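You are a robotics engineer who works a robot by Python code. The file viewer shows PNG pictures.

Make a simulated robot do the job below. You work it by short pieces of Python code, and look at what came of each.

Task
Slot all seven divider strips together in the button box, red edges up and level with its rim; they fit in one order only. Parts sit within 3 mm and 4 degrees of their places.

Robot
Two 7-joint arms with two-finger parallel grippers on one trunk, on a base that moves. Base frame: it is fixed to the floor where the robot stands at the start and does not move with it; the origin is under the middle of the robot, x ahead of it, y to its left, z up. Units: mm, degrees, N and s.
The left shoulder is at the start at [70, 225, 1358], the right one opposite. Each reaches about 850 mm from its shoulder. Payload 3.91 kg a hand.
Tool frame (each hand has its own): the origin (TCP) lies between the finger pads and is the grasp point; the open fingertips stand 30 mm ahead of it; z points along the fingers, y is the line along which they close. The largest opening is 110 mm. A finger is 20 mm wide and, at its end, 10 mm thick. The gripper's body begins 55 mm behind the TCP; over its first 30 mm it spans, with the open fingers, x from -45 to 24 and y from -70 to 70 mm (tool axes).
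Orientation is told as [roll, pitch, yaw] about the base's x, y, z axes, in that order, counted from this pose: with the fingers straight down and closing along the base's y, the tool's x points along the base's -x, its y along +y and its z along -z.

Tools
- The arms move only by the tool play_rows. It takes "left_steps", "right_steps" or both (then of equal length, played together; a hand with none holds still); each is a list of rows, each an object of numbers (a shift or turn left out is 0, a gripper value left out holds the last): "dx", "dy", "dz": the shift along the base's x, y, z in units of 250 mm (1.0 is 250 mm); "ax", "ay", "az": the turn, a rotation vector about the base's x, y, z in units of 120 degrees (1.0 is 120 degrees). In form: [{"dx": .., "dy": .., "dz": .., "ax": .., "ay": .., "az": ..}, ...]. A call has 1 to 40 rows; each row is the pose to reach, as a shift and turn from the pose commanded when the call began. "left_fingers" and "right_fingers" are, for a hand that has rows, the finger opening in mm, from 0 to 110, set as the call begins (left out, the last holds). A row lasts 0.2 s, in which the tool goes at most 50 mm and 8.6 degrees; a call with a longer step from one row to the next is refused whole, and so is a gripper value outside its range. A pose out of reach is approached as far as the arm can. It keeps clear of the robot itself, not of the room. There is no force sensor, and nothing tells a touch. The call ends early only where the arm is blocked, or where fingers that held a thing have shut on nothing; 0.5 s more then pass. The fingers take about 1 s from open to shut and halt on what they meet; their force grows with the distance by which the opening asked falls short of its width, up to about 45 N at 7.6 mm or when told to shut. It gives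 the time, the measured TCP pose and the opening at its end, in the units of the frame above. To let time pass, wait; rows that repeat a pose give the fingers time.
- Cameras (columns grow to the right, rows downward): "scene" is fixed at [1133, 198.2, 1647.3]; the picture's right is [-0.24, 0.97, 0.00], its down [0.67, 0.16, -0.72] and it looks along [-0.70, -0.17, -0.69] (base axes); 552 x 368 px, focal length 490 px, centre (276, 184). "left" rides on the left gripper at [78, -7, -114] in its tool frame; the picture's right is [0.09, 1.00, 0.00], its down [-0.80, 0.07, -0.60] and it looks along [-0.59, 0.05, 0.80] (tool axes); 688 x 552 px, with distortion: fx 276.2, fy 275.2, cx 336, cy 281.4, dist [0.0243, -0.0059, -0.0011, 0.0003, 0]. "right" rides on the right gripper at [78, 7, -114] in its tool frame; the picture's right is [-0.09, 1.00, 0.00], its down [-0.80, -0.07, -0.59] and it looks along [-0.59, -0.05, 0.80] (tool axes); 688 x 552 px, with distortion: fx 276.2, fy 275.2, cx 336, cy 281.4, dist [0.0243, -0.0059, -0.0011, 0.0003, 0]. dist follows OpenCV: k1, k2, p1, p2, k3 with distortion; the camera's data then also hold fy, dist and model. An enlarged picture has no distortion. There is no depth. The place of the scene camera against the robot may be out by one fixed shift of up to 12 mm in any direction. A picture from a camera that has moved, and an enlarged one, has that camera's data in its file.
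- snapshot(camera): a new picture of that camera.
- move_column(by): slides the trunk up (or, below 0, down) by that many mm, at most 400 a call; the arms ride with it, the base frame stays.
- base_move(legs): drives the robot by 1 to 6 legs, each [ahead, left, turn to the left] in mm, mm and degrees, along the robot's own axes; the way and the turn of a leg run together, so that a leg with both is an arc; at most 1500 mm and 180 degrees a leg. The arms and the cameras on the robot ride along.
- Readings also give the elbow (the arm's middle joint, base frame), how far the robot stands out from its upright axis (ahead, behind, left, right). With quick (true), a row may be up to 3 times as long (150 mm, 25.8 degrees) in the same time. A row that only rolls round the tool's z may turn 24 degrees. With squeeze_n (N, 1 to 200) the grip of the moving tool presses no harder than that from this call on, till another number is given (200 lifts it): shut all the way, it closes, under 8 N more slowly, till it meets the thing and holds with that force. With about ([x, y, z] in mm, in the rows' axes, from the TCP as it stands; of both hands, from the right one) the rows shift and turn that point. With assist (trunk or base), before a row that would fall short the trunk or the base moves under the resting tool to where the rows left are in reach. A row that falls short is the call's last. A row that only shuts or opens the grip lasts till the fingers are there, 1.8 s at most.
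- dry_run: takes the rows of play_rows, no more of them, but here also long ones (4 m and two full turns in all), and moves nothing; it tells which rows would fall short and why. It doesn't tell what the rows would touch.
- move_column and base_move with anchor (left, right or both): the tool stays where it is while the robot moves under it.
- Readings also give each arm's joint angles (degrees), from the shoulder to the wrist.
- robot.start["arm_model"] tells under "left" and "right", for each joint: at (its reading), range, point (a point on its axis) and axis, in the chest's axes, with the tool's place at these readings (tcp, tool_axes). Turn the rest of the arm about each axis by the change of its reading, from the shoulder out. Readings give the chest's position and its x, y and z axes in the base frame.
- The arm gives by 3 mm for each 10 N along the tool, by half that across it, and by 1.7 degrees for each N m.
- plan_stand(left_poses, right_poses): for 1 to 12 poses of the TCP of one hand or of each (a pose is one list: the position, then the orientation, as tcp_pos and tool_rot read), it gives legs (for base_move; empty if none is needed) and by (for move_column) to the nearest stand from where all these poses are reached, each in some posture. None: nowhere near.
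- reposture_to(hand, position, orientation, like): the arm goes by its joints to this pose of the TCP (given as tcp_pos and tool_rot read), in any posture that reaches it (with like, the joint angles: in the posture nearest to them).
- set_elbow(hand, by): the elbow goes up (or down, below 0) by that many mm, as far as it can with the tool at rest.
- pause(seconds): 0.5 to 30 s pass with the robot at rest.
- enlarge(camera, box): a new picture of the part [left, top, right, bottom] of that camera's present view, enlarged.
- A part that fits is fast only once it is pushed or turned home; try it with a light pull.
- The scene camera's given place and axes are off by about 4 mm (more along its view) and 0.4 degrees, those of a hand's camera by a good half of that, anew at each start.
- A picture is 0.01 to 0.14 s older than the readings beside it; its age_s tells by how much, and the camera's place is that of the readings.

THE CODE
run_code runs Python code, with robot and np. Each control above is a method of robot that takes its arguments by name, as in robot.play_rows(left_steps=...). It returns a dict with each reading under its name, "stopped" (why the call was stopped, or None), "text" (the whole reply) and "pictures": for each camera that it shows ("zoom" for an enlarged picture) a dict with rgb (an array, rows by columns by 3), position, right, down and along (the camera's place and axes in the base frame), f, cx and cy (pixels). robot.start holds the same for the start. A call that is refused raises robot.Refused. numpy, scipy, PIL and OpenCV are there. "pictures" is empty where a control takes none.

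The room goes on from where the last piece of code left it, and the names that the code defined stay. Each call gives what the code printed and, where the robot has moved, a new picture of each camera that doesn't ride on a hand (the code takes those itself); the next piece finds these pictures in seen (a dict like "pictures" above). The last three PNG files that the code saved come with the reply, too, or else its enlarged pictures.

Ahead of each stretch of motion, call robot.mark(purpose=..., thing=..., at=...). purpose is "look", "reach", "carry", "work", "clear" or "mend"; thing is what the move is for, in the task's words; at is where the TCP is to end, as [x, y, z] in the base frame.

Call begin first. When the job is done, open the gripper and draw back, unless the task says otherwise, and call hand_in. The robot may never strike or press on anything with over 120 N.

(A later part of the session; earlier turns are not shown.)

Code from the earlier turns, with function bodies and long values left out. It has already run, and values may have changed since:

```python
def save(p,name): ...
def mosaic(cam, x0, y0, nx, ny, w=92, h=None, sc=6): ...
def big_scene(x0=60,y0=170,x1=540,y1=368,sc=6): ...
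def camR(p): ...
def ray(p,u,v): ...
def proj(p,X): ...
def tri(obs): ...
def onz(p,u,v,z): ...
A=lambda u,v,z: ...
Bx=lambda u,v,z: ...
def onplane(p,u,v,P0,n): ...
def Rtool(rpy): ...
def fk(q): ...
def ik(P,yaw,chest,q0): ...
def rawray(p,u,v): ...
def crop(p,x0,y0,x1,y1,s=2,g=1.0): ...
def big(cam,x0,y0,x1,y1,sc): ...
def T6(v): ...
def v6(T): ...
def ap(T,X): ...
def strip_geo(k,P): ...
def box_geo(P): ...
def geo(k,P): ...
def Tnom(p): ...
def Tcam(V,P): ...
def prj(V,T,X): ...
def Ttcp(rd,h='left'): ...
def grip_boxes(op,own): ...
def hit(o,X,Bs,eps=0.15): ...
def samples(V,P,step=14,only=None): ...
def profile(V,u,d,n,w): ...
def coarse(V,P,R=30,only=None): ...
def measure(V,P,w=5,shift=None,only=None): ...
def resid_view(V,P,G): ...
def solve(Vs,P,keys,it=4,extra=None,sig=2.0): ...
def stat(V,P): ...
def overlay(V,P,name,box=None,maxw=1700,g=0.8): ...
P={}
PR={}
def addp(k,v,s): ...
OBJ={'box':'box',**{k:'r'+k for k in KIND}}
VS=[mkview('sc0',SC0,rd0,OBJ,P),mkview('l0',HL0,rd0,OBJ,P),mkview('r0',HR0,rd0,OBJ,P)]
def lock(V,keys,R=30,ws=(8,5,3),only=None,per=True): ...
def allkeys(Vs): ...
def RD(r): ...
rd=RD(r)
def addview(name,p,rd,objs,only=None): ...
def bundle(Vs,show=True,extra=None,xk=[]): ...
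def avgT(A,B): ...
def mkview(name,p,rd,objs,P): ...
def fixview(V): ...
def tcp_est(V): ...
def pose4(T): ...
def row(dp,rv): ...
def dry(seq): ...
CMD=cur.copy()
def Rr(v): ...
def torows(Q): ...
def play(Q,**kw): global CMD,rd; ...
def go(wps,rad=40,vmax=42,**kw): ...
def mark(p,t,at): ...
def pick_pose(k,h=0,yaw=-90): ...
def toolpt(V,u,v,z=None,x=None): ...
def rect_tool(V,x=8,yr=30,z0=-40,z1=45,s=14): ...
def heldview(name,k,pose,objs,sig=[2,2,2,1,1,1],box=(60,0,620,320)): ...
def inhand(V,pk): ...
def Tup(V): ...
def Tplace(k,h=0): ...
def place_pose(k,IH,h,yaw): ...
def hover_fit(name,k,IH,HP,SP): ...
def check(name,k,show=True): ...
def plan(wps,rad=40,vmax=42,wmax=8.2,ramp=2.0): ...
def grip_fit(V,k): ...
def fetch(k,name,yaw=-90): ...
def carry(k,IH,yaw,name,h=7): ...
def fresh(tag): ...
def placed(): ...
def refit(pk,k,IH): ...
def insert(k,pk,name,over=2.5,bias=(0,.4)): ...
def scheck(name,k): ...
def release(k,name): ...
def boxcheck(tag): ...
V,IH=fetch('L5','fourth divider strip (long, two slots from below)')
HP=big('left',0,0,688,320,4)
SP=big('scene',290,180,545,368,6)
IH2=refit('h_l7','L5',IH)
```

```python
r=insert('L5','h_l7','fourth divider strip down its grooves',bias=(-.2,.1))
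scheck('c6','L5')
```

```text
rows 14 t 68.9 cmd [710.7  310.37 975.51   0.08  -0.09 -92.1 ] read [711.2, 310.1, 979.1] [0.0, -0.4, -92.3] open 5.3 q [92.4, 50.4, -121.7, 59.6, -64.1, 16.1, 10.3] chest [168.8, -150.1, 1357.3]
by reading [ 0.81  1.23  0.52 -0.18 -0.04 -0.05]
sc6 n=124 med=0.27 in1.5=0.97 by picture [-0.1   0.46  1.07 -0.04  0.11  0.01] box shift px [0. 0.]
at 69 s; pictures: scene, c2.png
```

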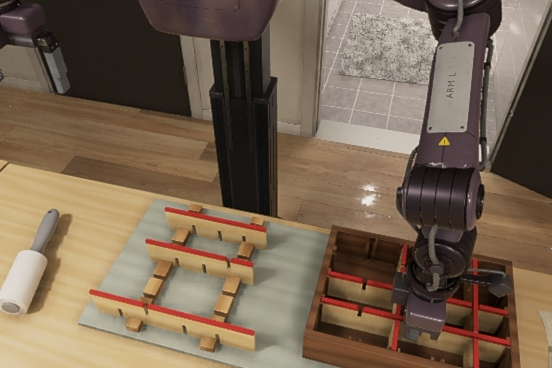

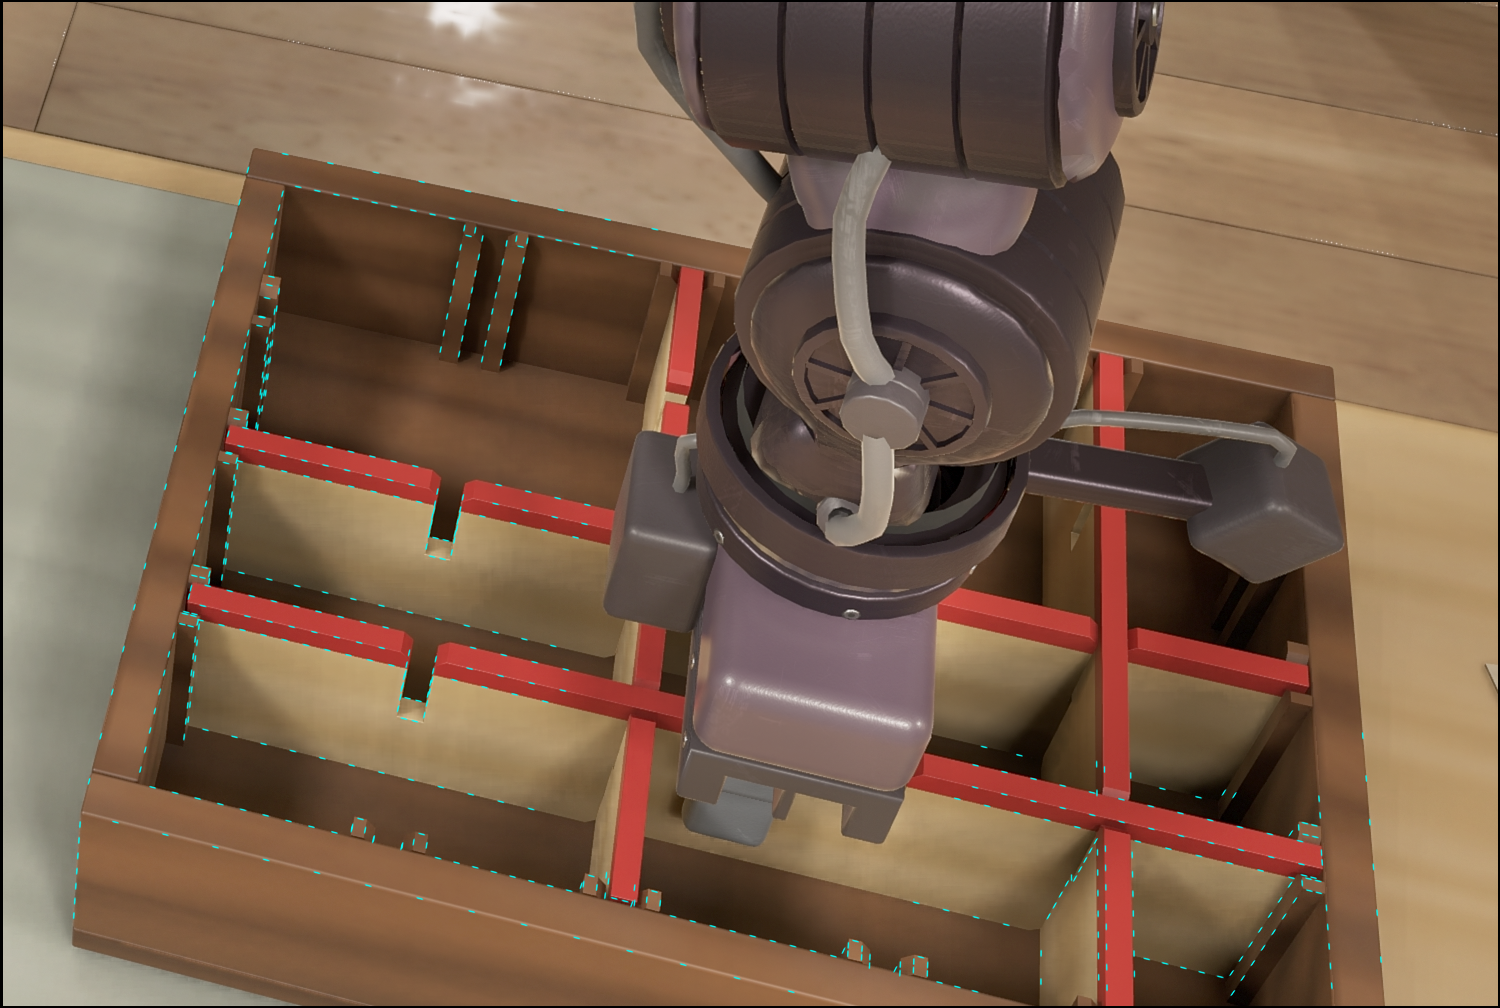

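```python
release('L5','fourth divider strip')
V,IH=fetch('S4','fifth divider strip (short, two slots from below)')
W=boxcheck('c')
```

```text
rows 1 t 69.9 cmd [710.7  310.37 977.51   0.08  -0.09 -92.1 ] read [711.6, 308.7, 977.4] [-0.1, -0.5, -92.3] open 26.3 q [92.3, 50.4, -121.7, 59.6, -64.1, 16.2, 10.3] chest [168.8, -149.6, 1356.9]
rows 17 t 74.2 cmd [651.65 -71.08 965.45   0.2    0.1  -92.21] read [651.9, -72.2, 966.5] [0.0, -0.3, -92.2] open 26.3 q [91.7, 19.3, -116.8, 87.1, -63.7, 2.7, 65.9] chest [169.7, -153.4, 1357.4]
rows 1 t 75.8 cmd [651.65 -71.08 965.45   0.2    0.1  -92.21] read [651.8, -72.5, 966.8] [0.2, 0.2, -92.3] open 5.3 q [91.7, 19.2, -116.8, 87.2, -63.8, 2.3, 66.2] chest [169.7, -153.4, 1357.3]
shift {'S2': array([-1.,  4.]), 'L7': array([1., 4.])}
gS4 n=284 med=0.31 in1.5=0.96
gS4 n=361 med=0.34 in1.5=0.91 [-0.26 -0.58  0.12 -0.02  0.08  0.04]
tcp [651.48 -72.14 966.13   0.32   0.18 -92.23] moved [-0.17 -0.07 -0.04 -0.01 -0.18 -0.07] in hand [-14.01   0.04   6.93  -0.18   0.09  89.96]
sbc n=1116 med=0.27 in1.5=0.94
S3 [ 0.27 -0.04  0.52  0.03 -0.1   0.18]
L6 [-0.08 -0.18  0.32 -0.   -0.07 -0.1 ]
S1 [-0.41  0.17  0.49 -0.04  0.07 -0.07]
L5 [-0.26  0.48  0.81  0.01  0.1  -0.02]
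at 76 s; pictures: scene, c0.png, c2.png
```

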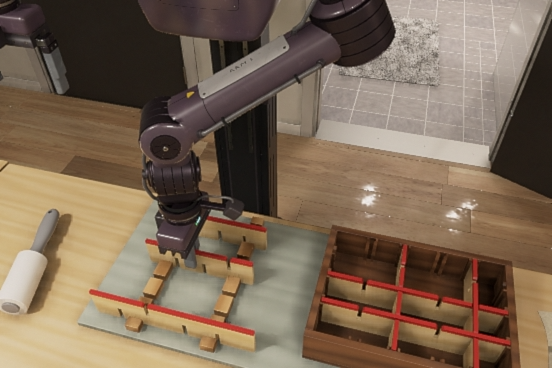

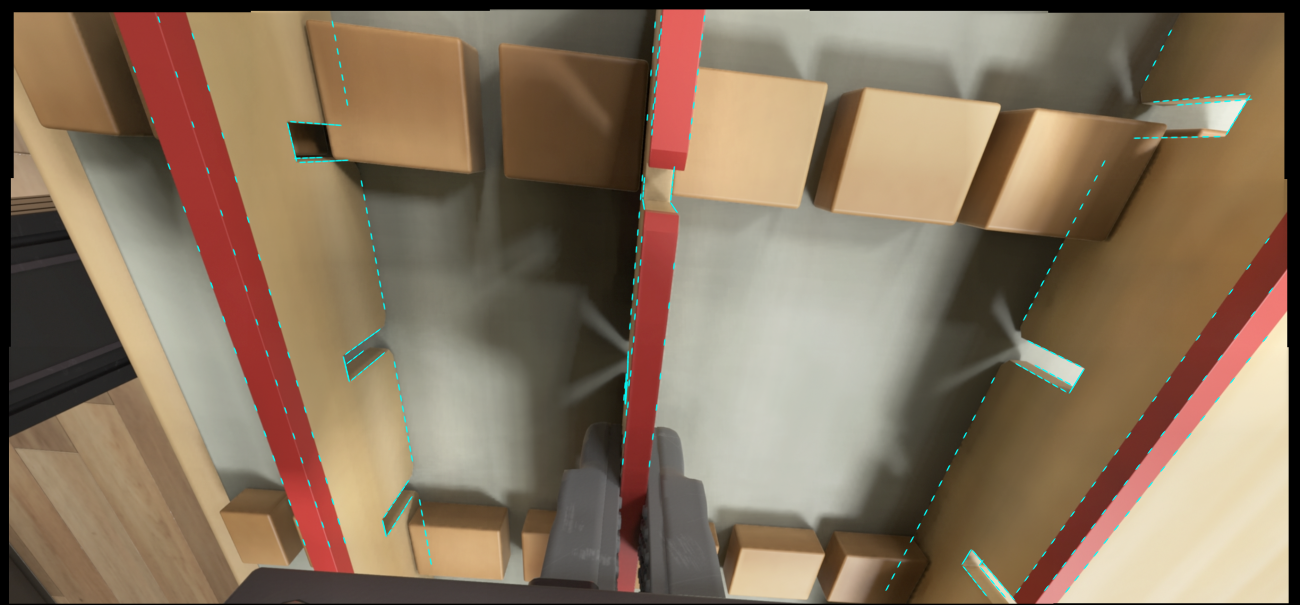

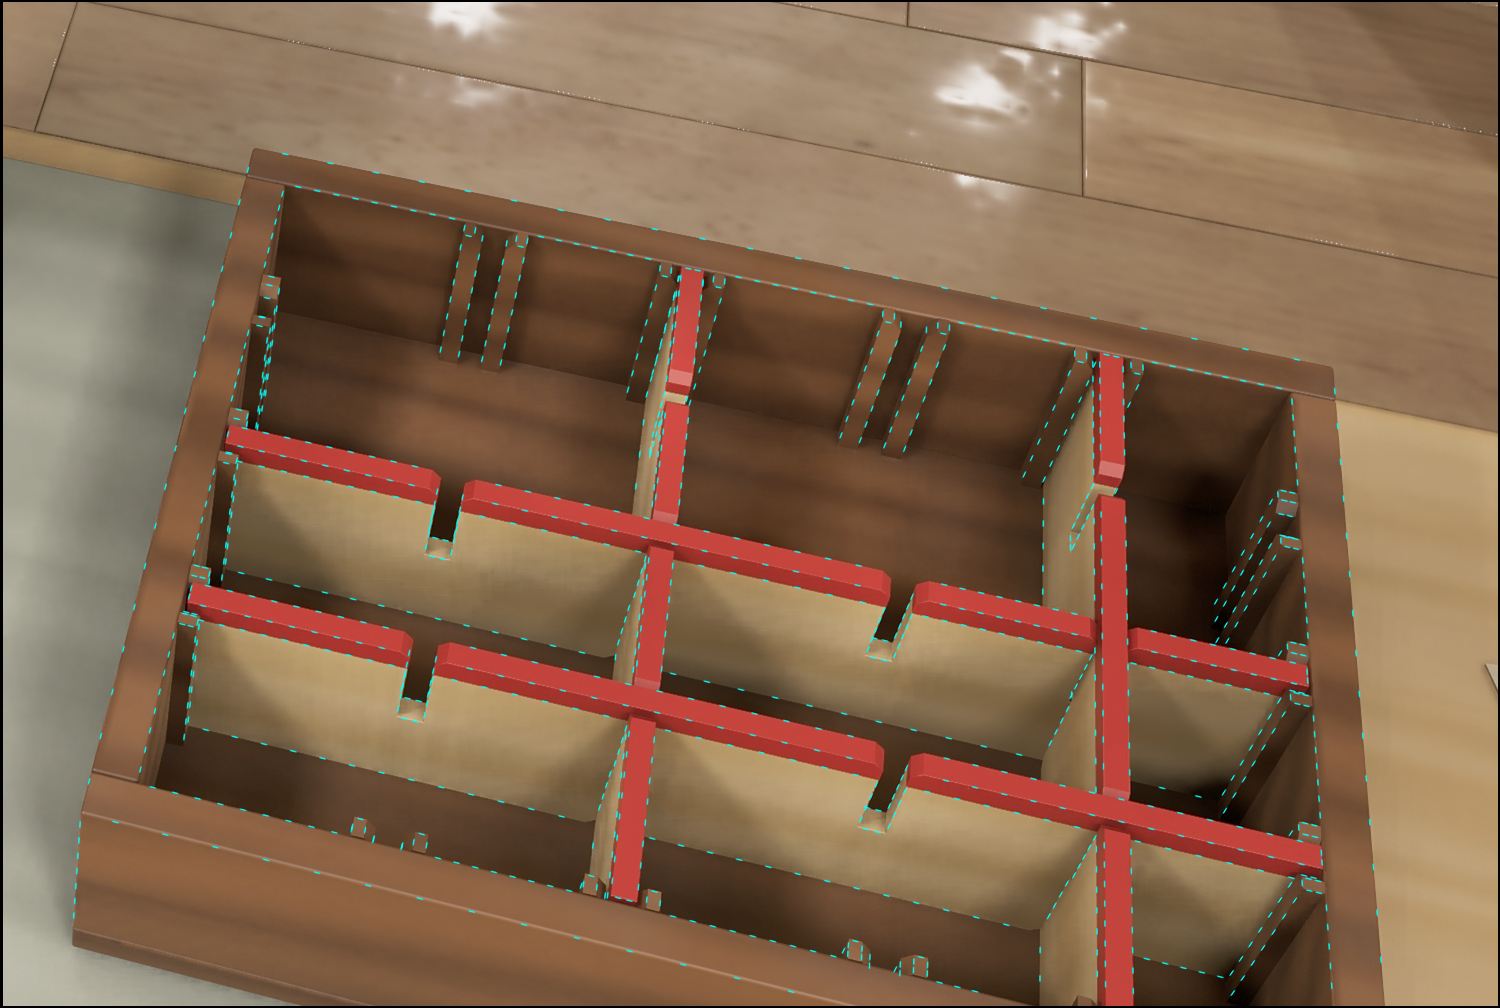

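```python
def carry(k,IH,yaw,name,h=7,b=(.6,1.0,.3,.15,.15,0)):
    hv=place_pose(k,IH,60+h,yaw)+b;a=CMD.copy();a[2]=1076;b=hv.copy();b[2]=1076
    Q=plan([a,b,hv],[42,40]);t=robot.dry_run(left_steps=torows(Q))['text'];assert 'every row' in t,t
    mark('carry',name,place_pose(k,IH,0,yaw));return play(Q)
r=carry('S4',IH,0,'fifth divider strip into the button box')
HP=big('left',0,0,688,320,4);SP=big('scene',290,180,545,368,6)
V,IH2=hover_fit('l8','S4',IH,HP,SP);placed();IH2=refit('h_l8','S4',IH)
```

```text
rows 17 t 80.2 cmd [ 677.92  228.98 1045.29    0.25    0.34   -2.15] read [677.6, 228.4, 1045.1] [0.2, 0.2, -2.3] open 5.4 q [104.3, 56.5, -120.3, 85.0, -72.5, 9.2, 115.7] chest [169.9, -149.7, 1358.5]
shift {'box': array([0., 0.]), 'S3': array([ 0., -3.]), 'L6': array([0., 0.]), 'S1': array([ 0., -2.]), 'L5': array([-1., -3.])}
l8 n=1064 med=0.43 in1.5=0.82
own pose shift [ 0.38  0.1  -0.39 -0.04 -0.08 -0.04]
l8 n=1232 med=0.31 in1.5=0.93 sl8 n=927 med=0.25 in1.5=0.95
box [666.28 306.47 985.01  -0.     0.01  -2.2 ] [0.15 0.14 0.25 0.02 0.02 0.04]
h_l8 [ 663.56  229.26 1053.12   -0.04   -0.17   87.86] [0.23 0.15 0.69 0.36 0.08 0.06]
c_left [ 1.23  1.42  1.34 -0.04  0.05 -0.22] [0.21 0.27 0.29 0.03 0.04 0.04]
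n_l8 [ 0.33  0.04 -0.08 -0.03 -0.04 -0.03] [0.24 0.25 0.21 0.04 0.03 0.03]
tcp [ 677.48  228.76 1045.12    0.15    0.2    -2.26] cmd [ 677.92  228.98 1045.29    0.25    0.34   -2.15]
in hand [-13.96  -0.03   7.95  -0.23  -0.02  90.13]
strip vs place (across, along, up, tilt, lean, yaw) [ 0.74 -0.24 68.11 -0.05 -0.17  0.07]
S3 [ 0.27  0.21  0.16  0.05 -0.07  0.24]
L6 [-0.05 -0.11  0.29  0.    0.03 -0.09]
S1 [-0.48 -0.04  0.19 -0.    0.02 -0.06]
L5 [-0.59  0.51  0.28  0.01  0.03 -0.02]
strip vs place [ 0.77 -0.25 67.33 -0.   -0.14  0.06]
at 80 s; pictures: scene, c1.png, c2.png
```

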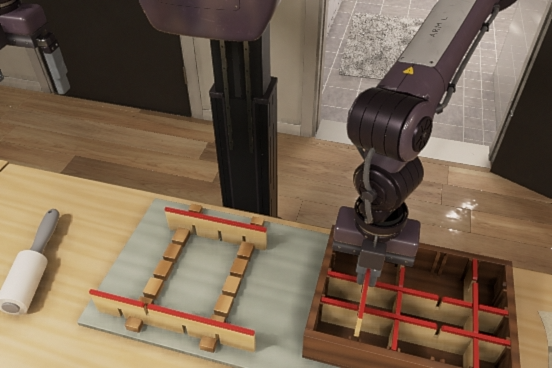

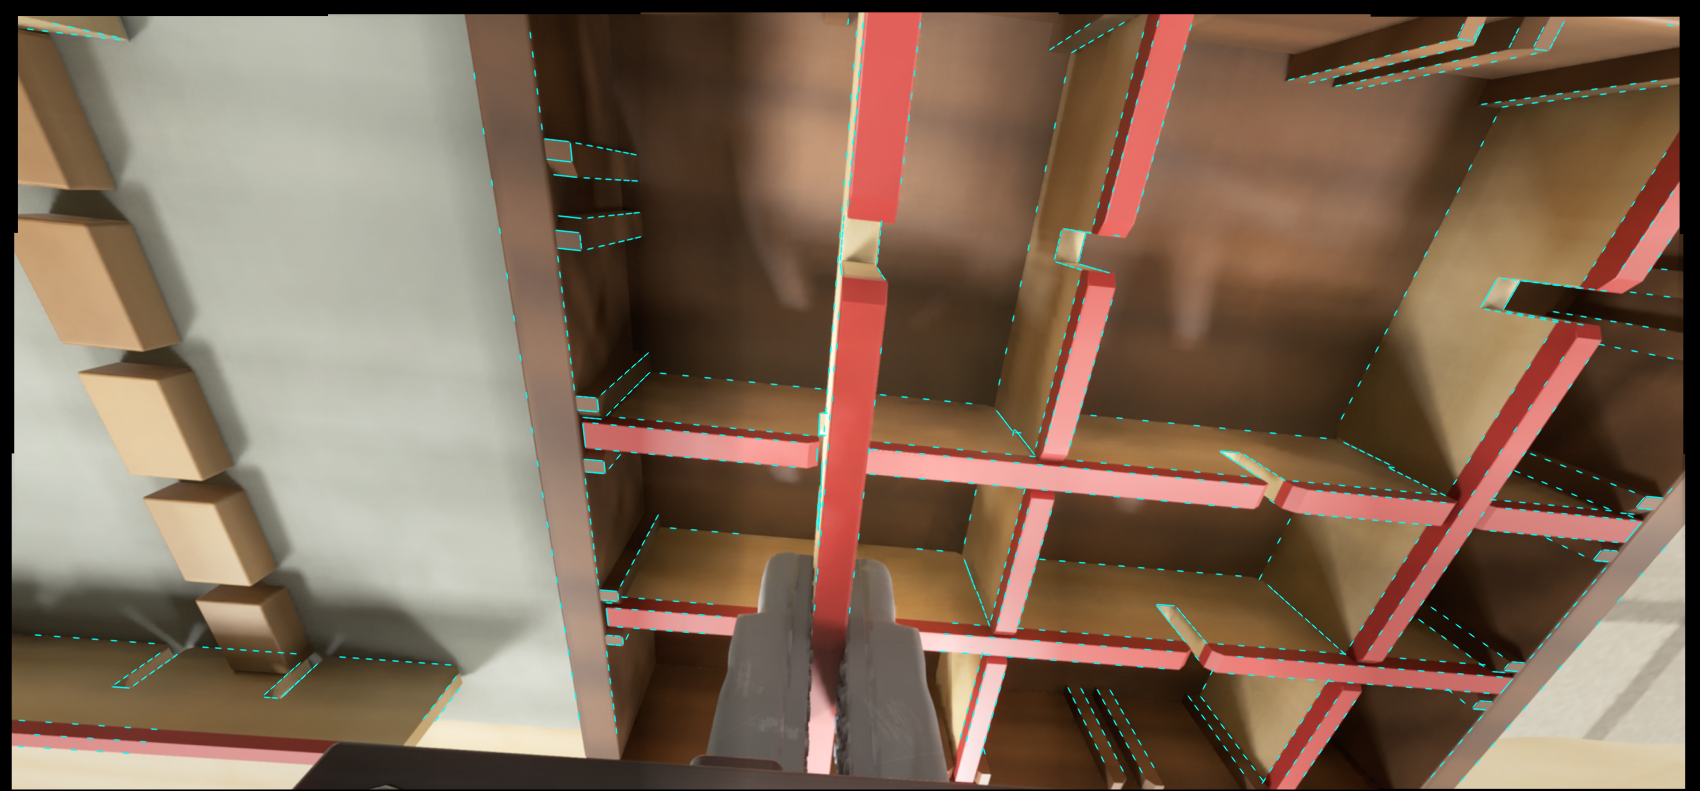

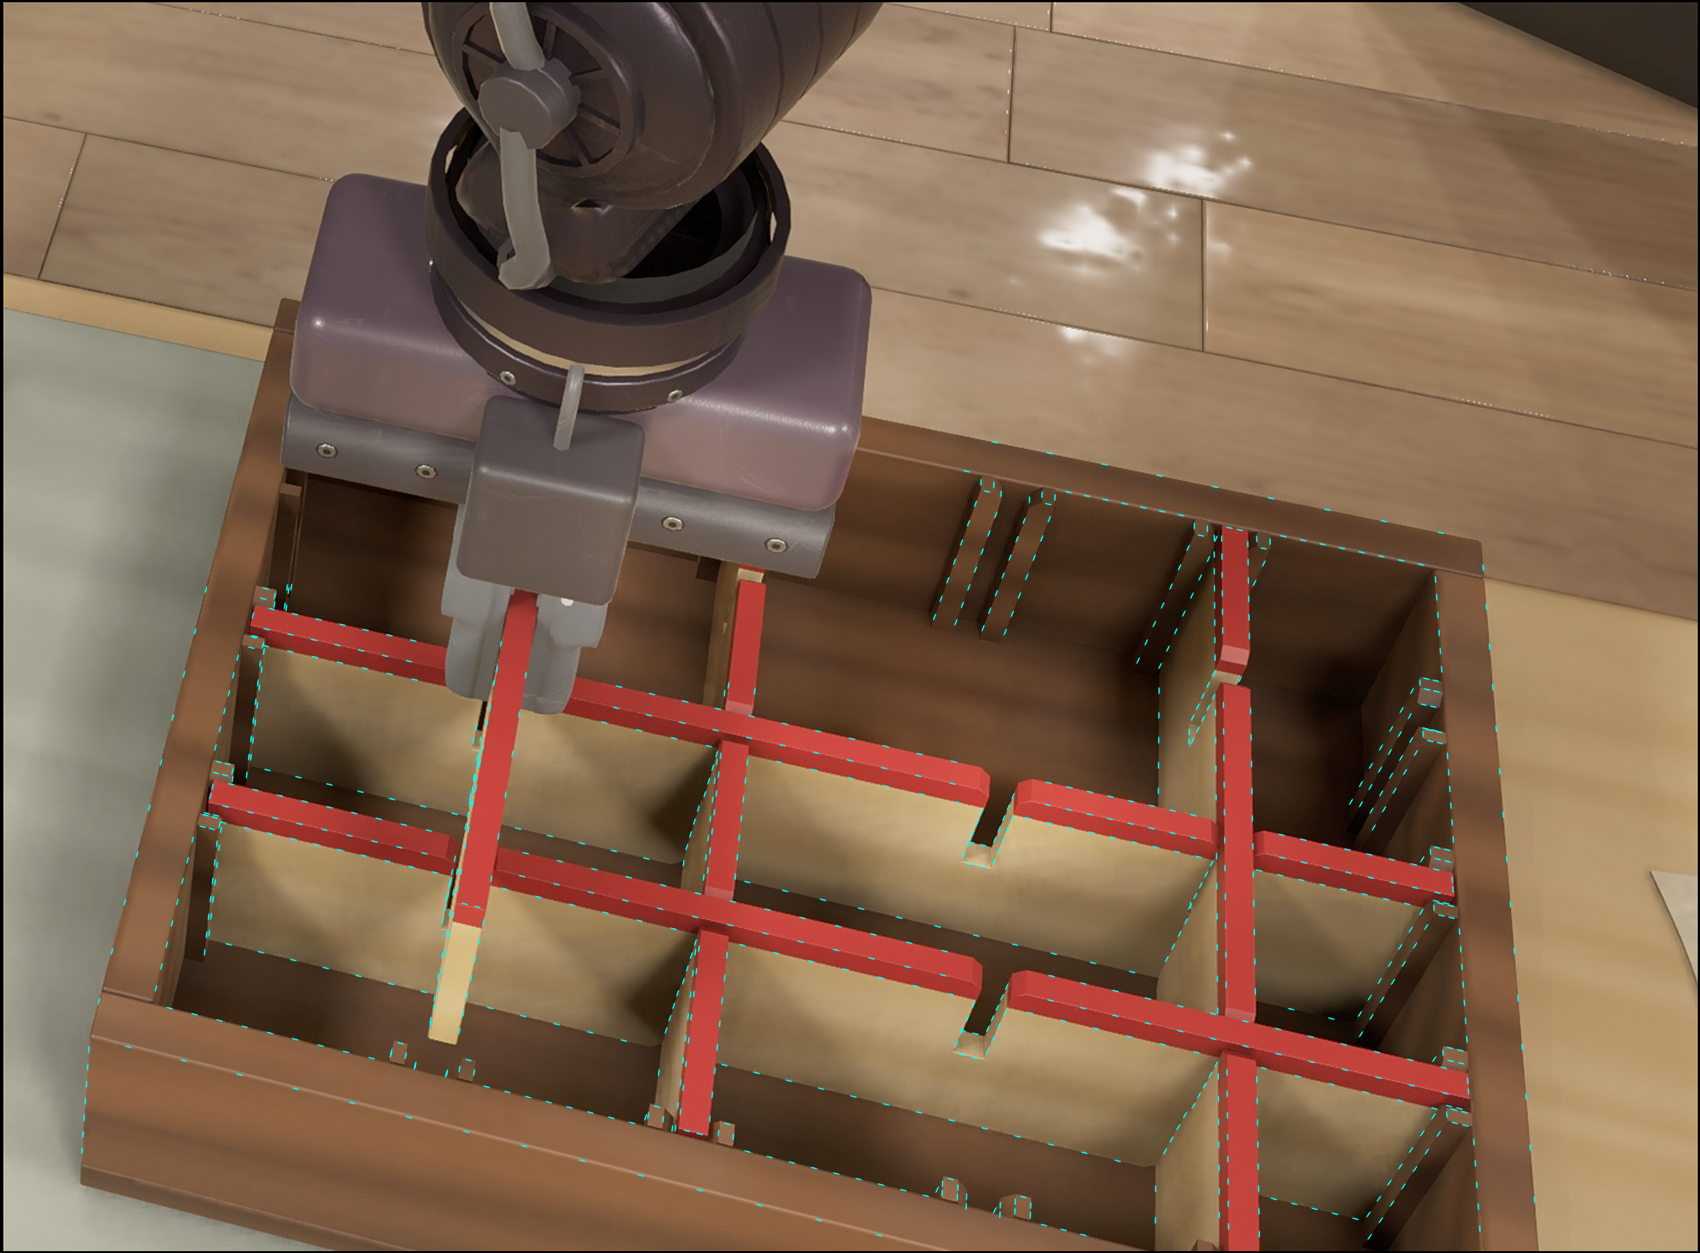

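```python
r=insert('S4','h_l8','fifth divider strip down its grooves',bias=(-.2,.4))
scheck('c7','S4')
```

```text
rows 14 t 83.3 cmd [677.43 228.59 975.46   0.11   0.34  -2.21] read [678.5, 228.1, 977.3] [0.1, 0.1, -2.4] open 5.4 q [94.8, 53.9, -120.5, 80.3, -64.2, 6.9, 115.0] chest [168.7, -151.1, 1358.0]
by reading [ 0.19 -1.3  -0.51 -0.1  -0.09 -0.08]
sc7 n=29 med=0.16 in1.5=0.90 by picture [ 0.22 -0.03  0.07  0.11 -0.12  0.03] box shift px [0. 0.]
at 83 s; pictures: scene, c2.png
```

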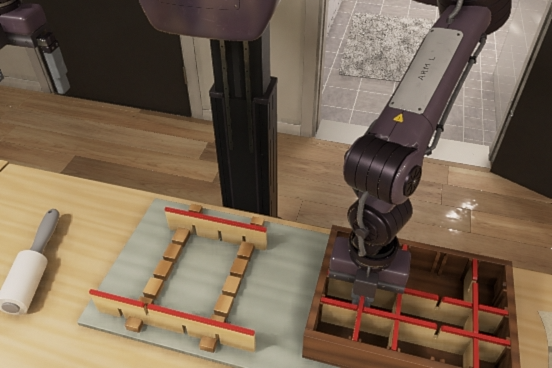

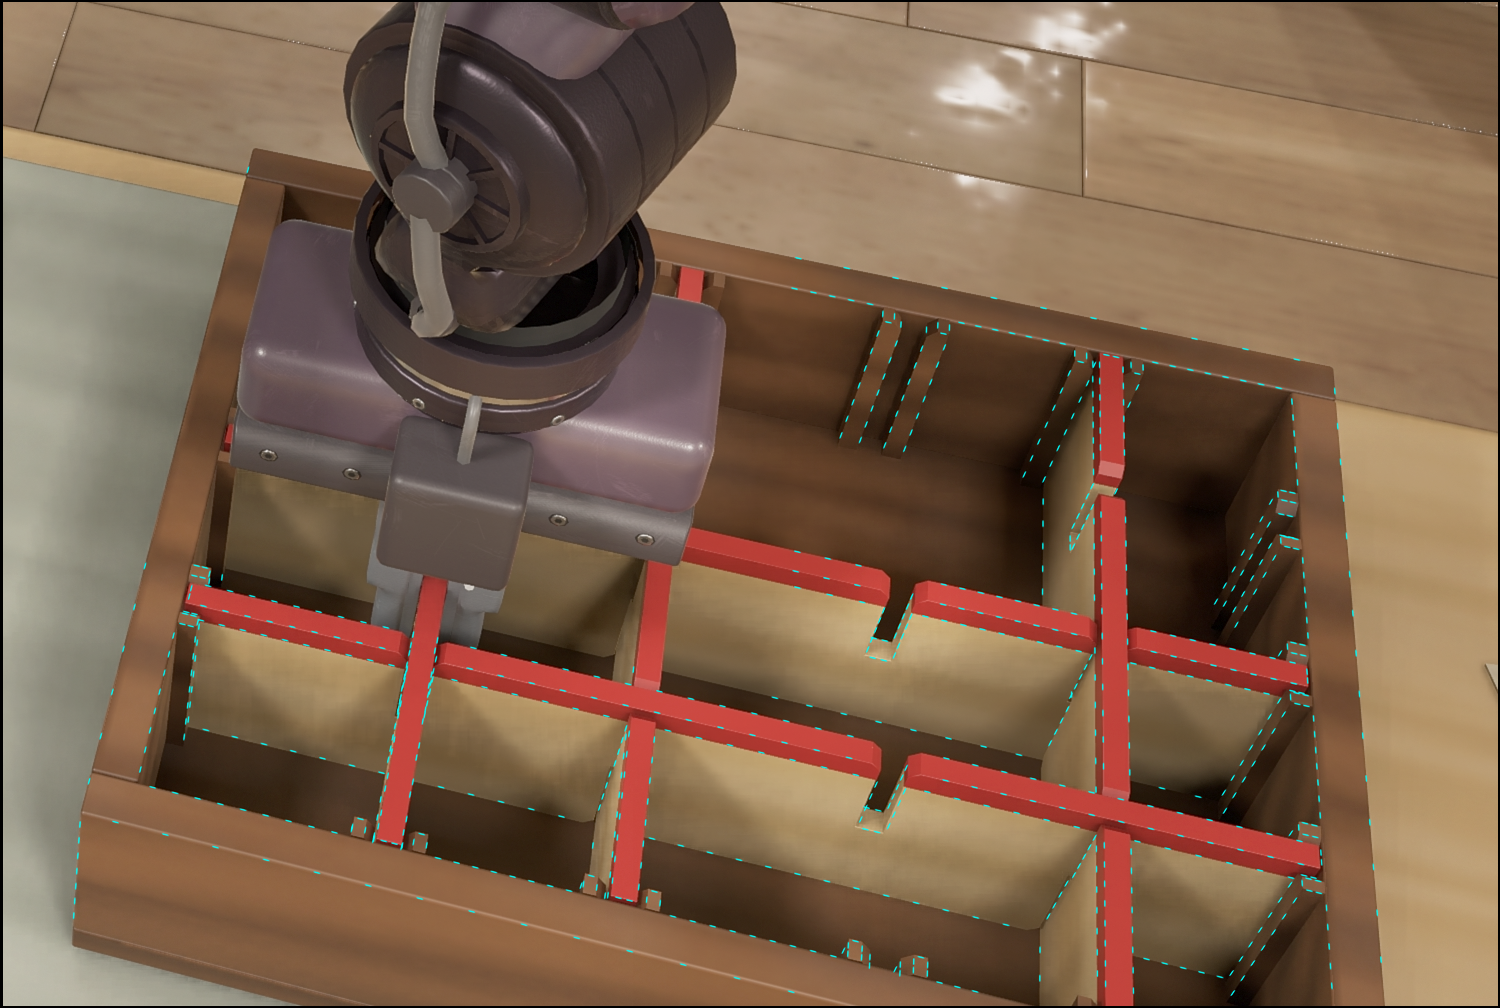

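```python
def grip_fit(V,k):
    # few neighbours left: readings plus the strip's known place in the rack
    pk=V['objs'][k];v=v6(np.linalg.inv(Tup(V))@T6(P['r'+k]));s=np.sign(v[5]);v[1]=0;v[4]=0;v[5]=90*s;ih=T6(v)
    addp(pk,v6(Tup(V)@ih),[.5,.5,.5,.1,.3,.3])
    for w in(6,4,3): measure(V,P,w,only=[k]);solve([V],P,[pk],it=5)
    ih=np.linalg.inv(Tup(V))@T6(P[pk]);print(stat(V,P),'in hand',v6(ih));return ih
release('S4','fifth divider strip')
V,IH=fetch('L7','sixth divider strip (long, three slots from below)')
W=boxcheck('d')
```

```text
rows 1 t 84.3 cmd [677.43 228.59 977.46   0.11   0.34  -2.21] read [678.1, 227.9, 977.0] [0.1, 0.2, -2.4] open 26.5 q [94.9, 54.1, -120.4, 80.6, -64.3, 6.8, 115.1] chest [169.1, -149.8, 1358.8]
rows 19 t 89.2 cmd [771.88 -65.65 965.51   0.2    0.1  -92.22] read [772.5, -66.5, 966.8] [0.2, 0.0, -92.1] open 26.5 q [90.7, 2.7, -127.1, 50.1, -60.0, 23.0, 51.5] chest [169.6, -152.6, 1358.2]
rows 1 t 90.7 cmd [771.88 -65.65 965.51   0.2    0.1  -92.22] read [772.6, -66.6, 966.7] [0.0, 0.2, -92.1] open 5.1 q [90.6, 2.3, -127.2, 49.5, -60.3, 23.3, 51.3] chest [169.7, -152.8, 1358.2]
gL7 n=86 med=0.46 in1.5=0.77 in hand [-4.08 -0.22  6.51 -0.21 -0.11 89.87]
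sbd n=1195 med=0.27 in1.5=0.91
S3 [ 0.26 -0.04  0.5   0.03 -0.12  0.19]
L6 [ 0.05 -0.06  0.27  0.07 -0.06 -0.1 ]
S1 [-0.37  0.16  0.47 -0.05  0.09 -0.08]
L5 [-0.16 -0.09  0.61  0.06  0.07  0.03]
S4 [ 0.36 -0.08  0.47  0.1  -0.05 -0.04]
at 91 s; pictures: scene, c0.png, c2.png
```

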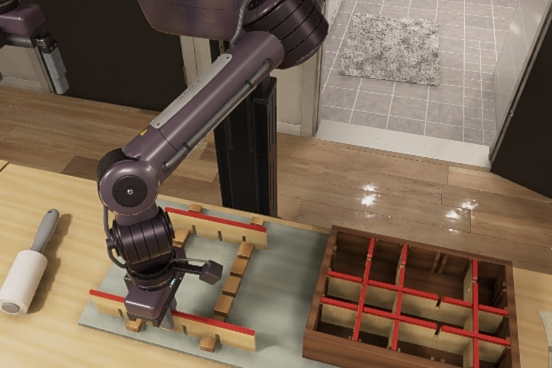

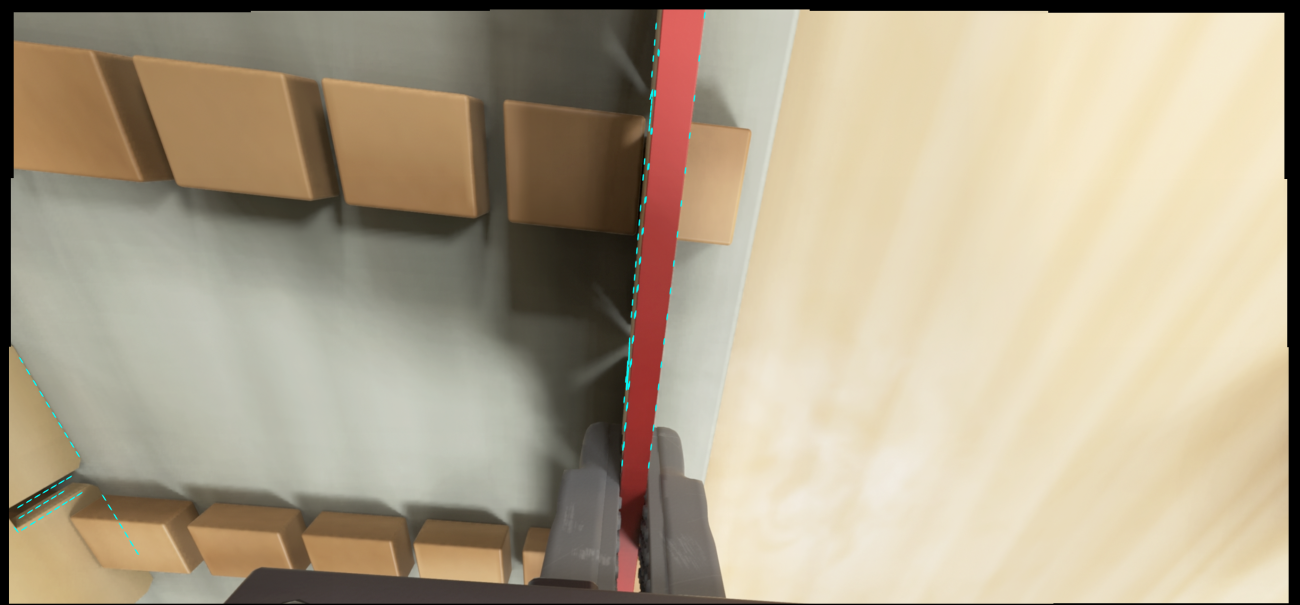

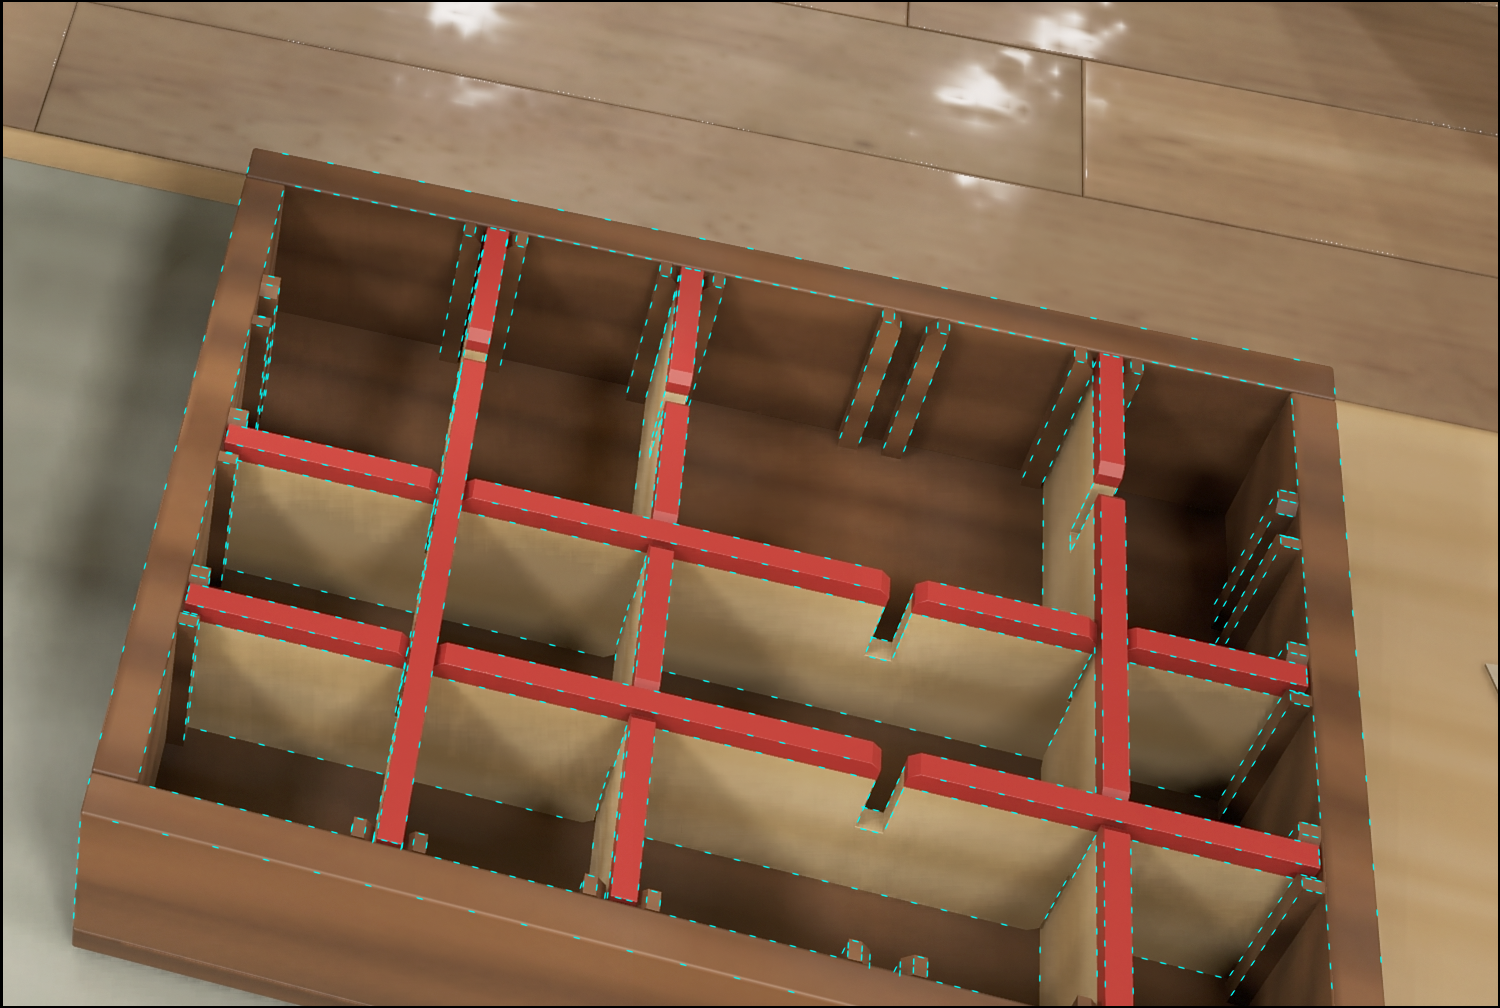

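```python
r=carry('L7',IH,-270,'sixth divider strip into the button box',b=(.5,0,.4,-.05,0,-.35))
HP=big('left',0,0,688,320,4);SP=big('scene',290,180,545,368,6)
V,IH2=hover_fit('l9','L7',IH,HP,SP);placed()
```

```text
rows 27 t 97.2 cmd [ 610.77  312.69 1045.89   -0.15    0.21 -272.42] read [610.4, 310.7, 1046.7] [0.0, 0.2, 87.7] open 5.5 q [119.5, 71.7, -136.0, 92.0, -71.6, 8.3, -164.0] chest [169.4, -150.1, 1357.6]
shift {'box': array([3., 1.]), 'S3': array([6., 2.]), 'L6': array([ 3., -1.]), 'S1': array([4., 0.]), 'L5': array([5., 0.]), 'S4': array([8., 3.])}
l9 n=929 med=0.59 in1.5=0.86
own pose shift [-0.76 -0.01 -0.48  0.01  0.08 -0.  ]
l9 n=1020 med=0.22 in1.5=0.91 sl9 n=1130 med=0.29 in1.5=0.91
box [666.32 306.37 985.08  -0.     0.01  -2.23] [0.14 0.13 0.24 0.02 0.02 0.04]
h_l9 [ 610.56  306.58 1053.39    0.07    0.02  177.89] [0.17 0.18 0.28 0.09 0.07 0.07]
c_left [ 1.11  1.5   1.33 -0.03  0.03 -0.2 ] [0.21 0.26 0.28 0.03 0.04 0.04]
n_l9 [-0.38 -0.22 -0.26  0.02  0.02 -0.04] [0.29 0.27 0.24 0.05 0.04 0.04]
tcp [ 610.46  311.7  1046.9    -0.03    0.19   87.86] cmd [ 610.77  312.69 1045.89   -0.15    0.21 -272.42]
in hand [-5.14 -0.29  6.48 -0.12 -0.01 90.03]
strip vs place (across, along, up, tilt, lean, yaw) [-0.25  1.96 68.3   0.07  0.03  0.11]
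S3 [ 0.23  0.31  0.32 -0.08 -0.11  0.21]
L6 [ 0.04  0.04  0.32  0.    0.04 -0.16]
S1 [-0.51 -0.2  -0.02 -0.05  0.08 -0.06]
L5 [-0.39 -0.11  0.3   0.02 -0.02  0.05]
S4 [ 0.36  0.08  0.41  0.02 -0.01 -0.07]
at 97 s; pictures: scene, c1.png, c2.png
```

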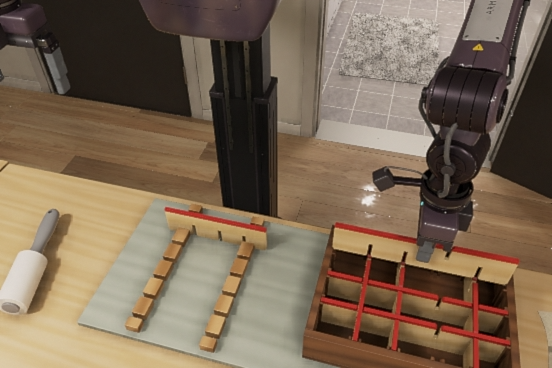

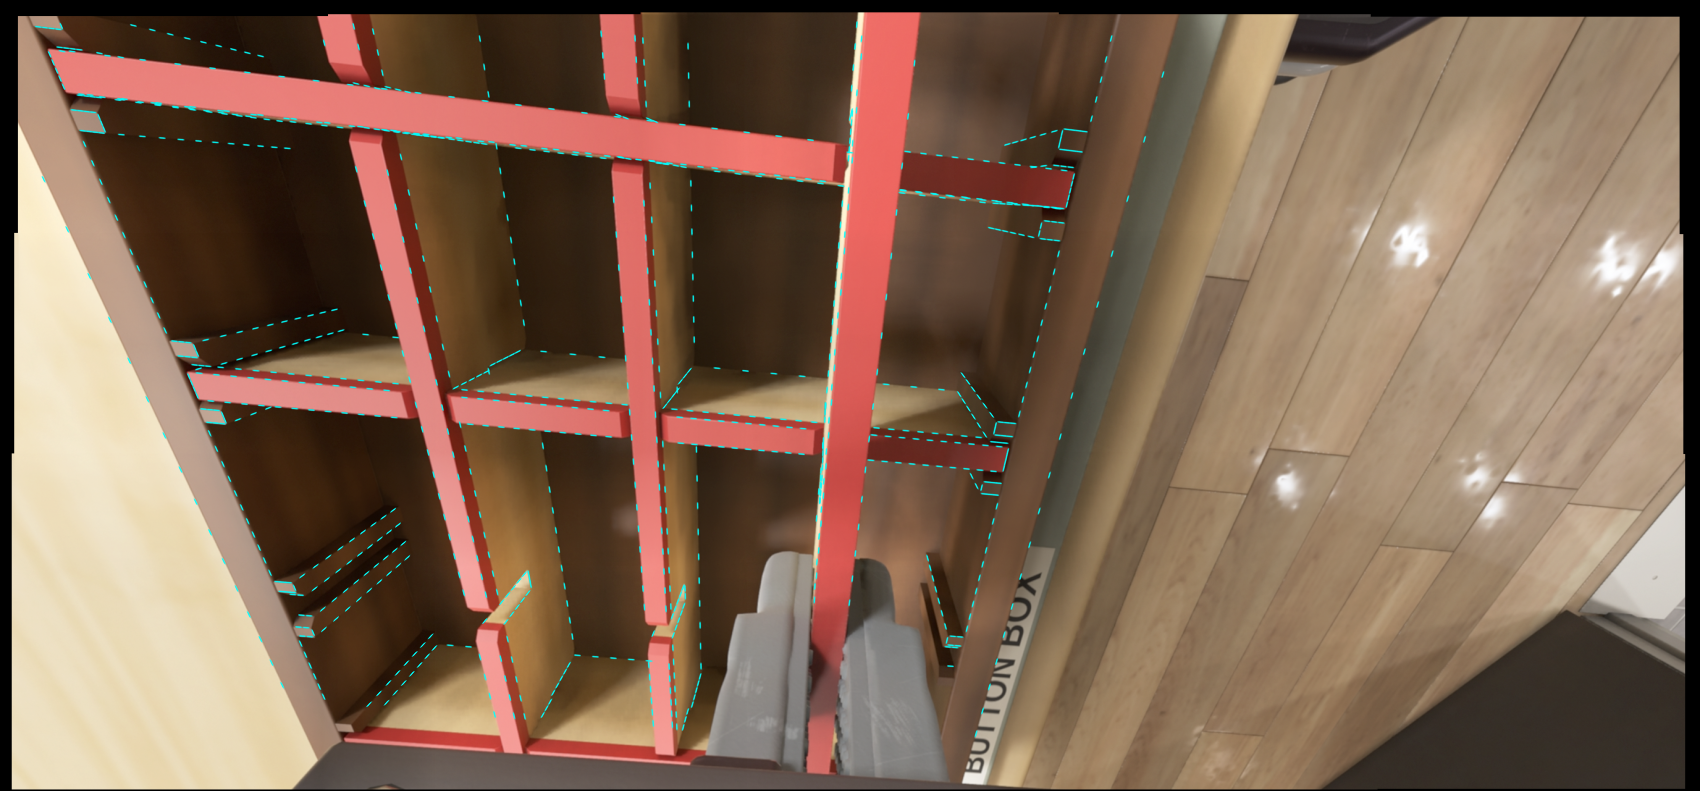

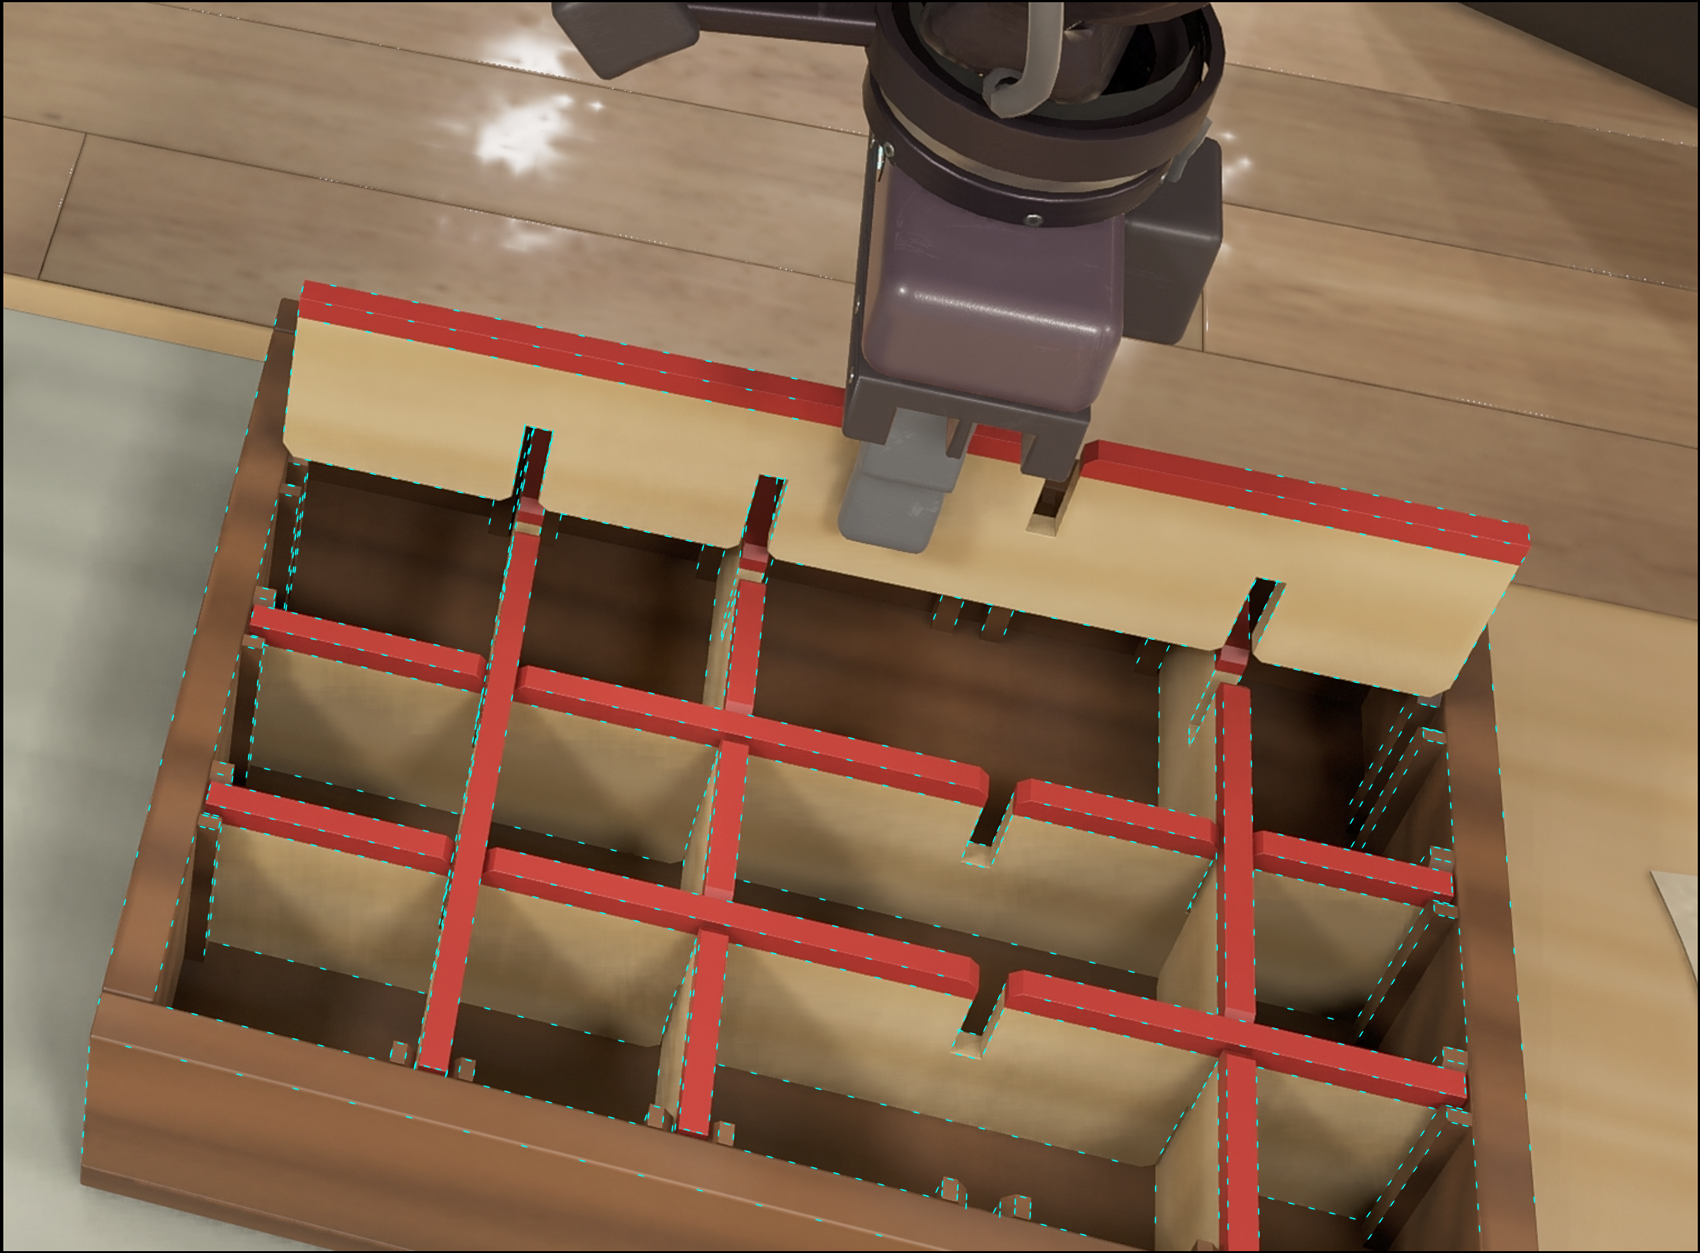

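```python
r=insert('L7','h_l9','sixth divider strip down its grooves',bias=(-.1,.5))
scheck('c8','L7')
```

```text
rows 14 t 100.3 cmd [ 610.49  315.17  975.1    -0.12    0.14 -272.54] read [610.8, 314.1, 977.8] [-0.5, 0.2, 87.5] open 5.5 q [101.4, 70.5, -127.5, 87.2, -62.8, 5.0, -165.8] chest [168.7, -150.7, 1360.3]
by reading [-0.43 -0.45 -0.79  0.08  0.5  -0.24]
sc8 n=77 med=0.30 in1.5=1.00 by picture [ 0.07 -0.33  0.81 -0.04 -0.12 -0.08] box shift px [0. 0.]
at 100 s; pictures: scene, c2.png
```

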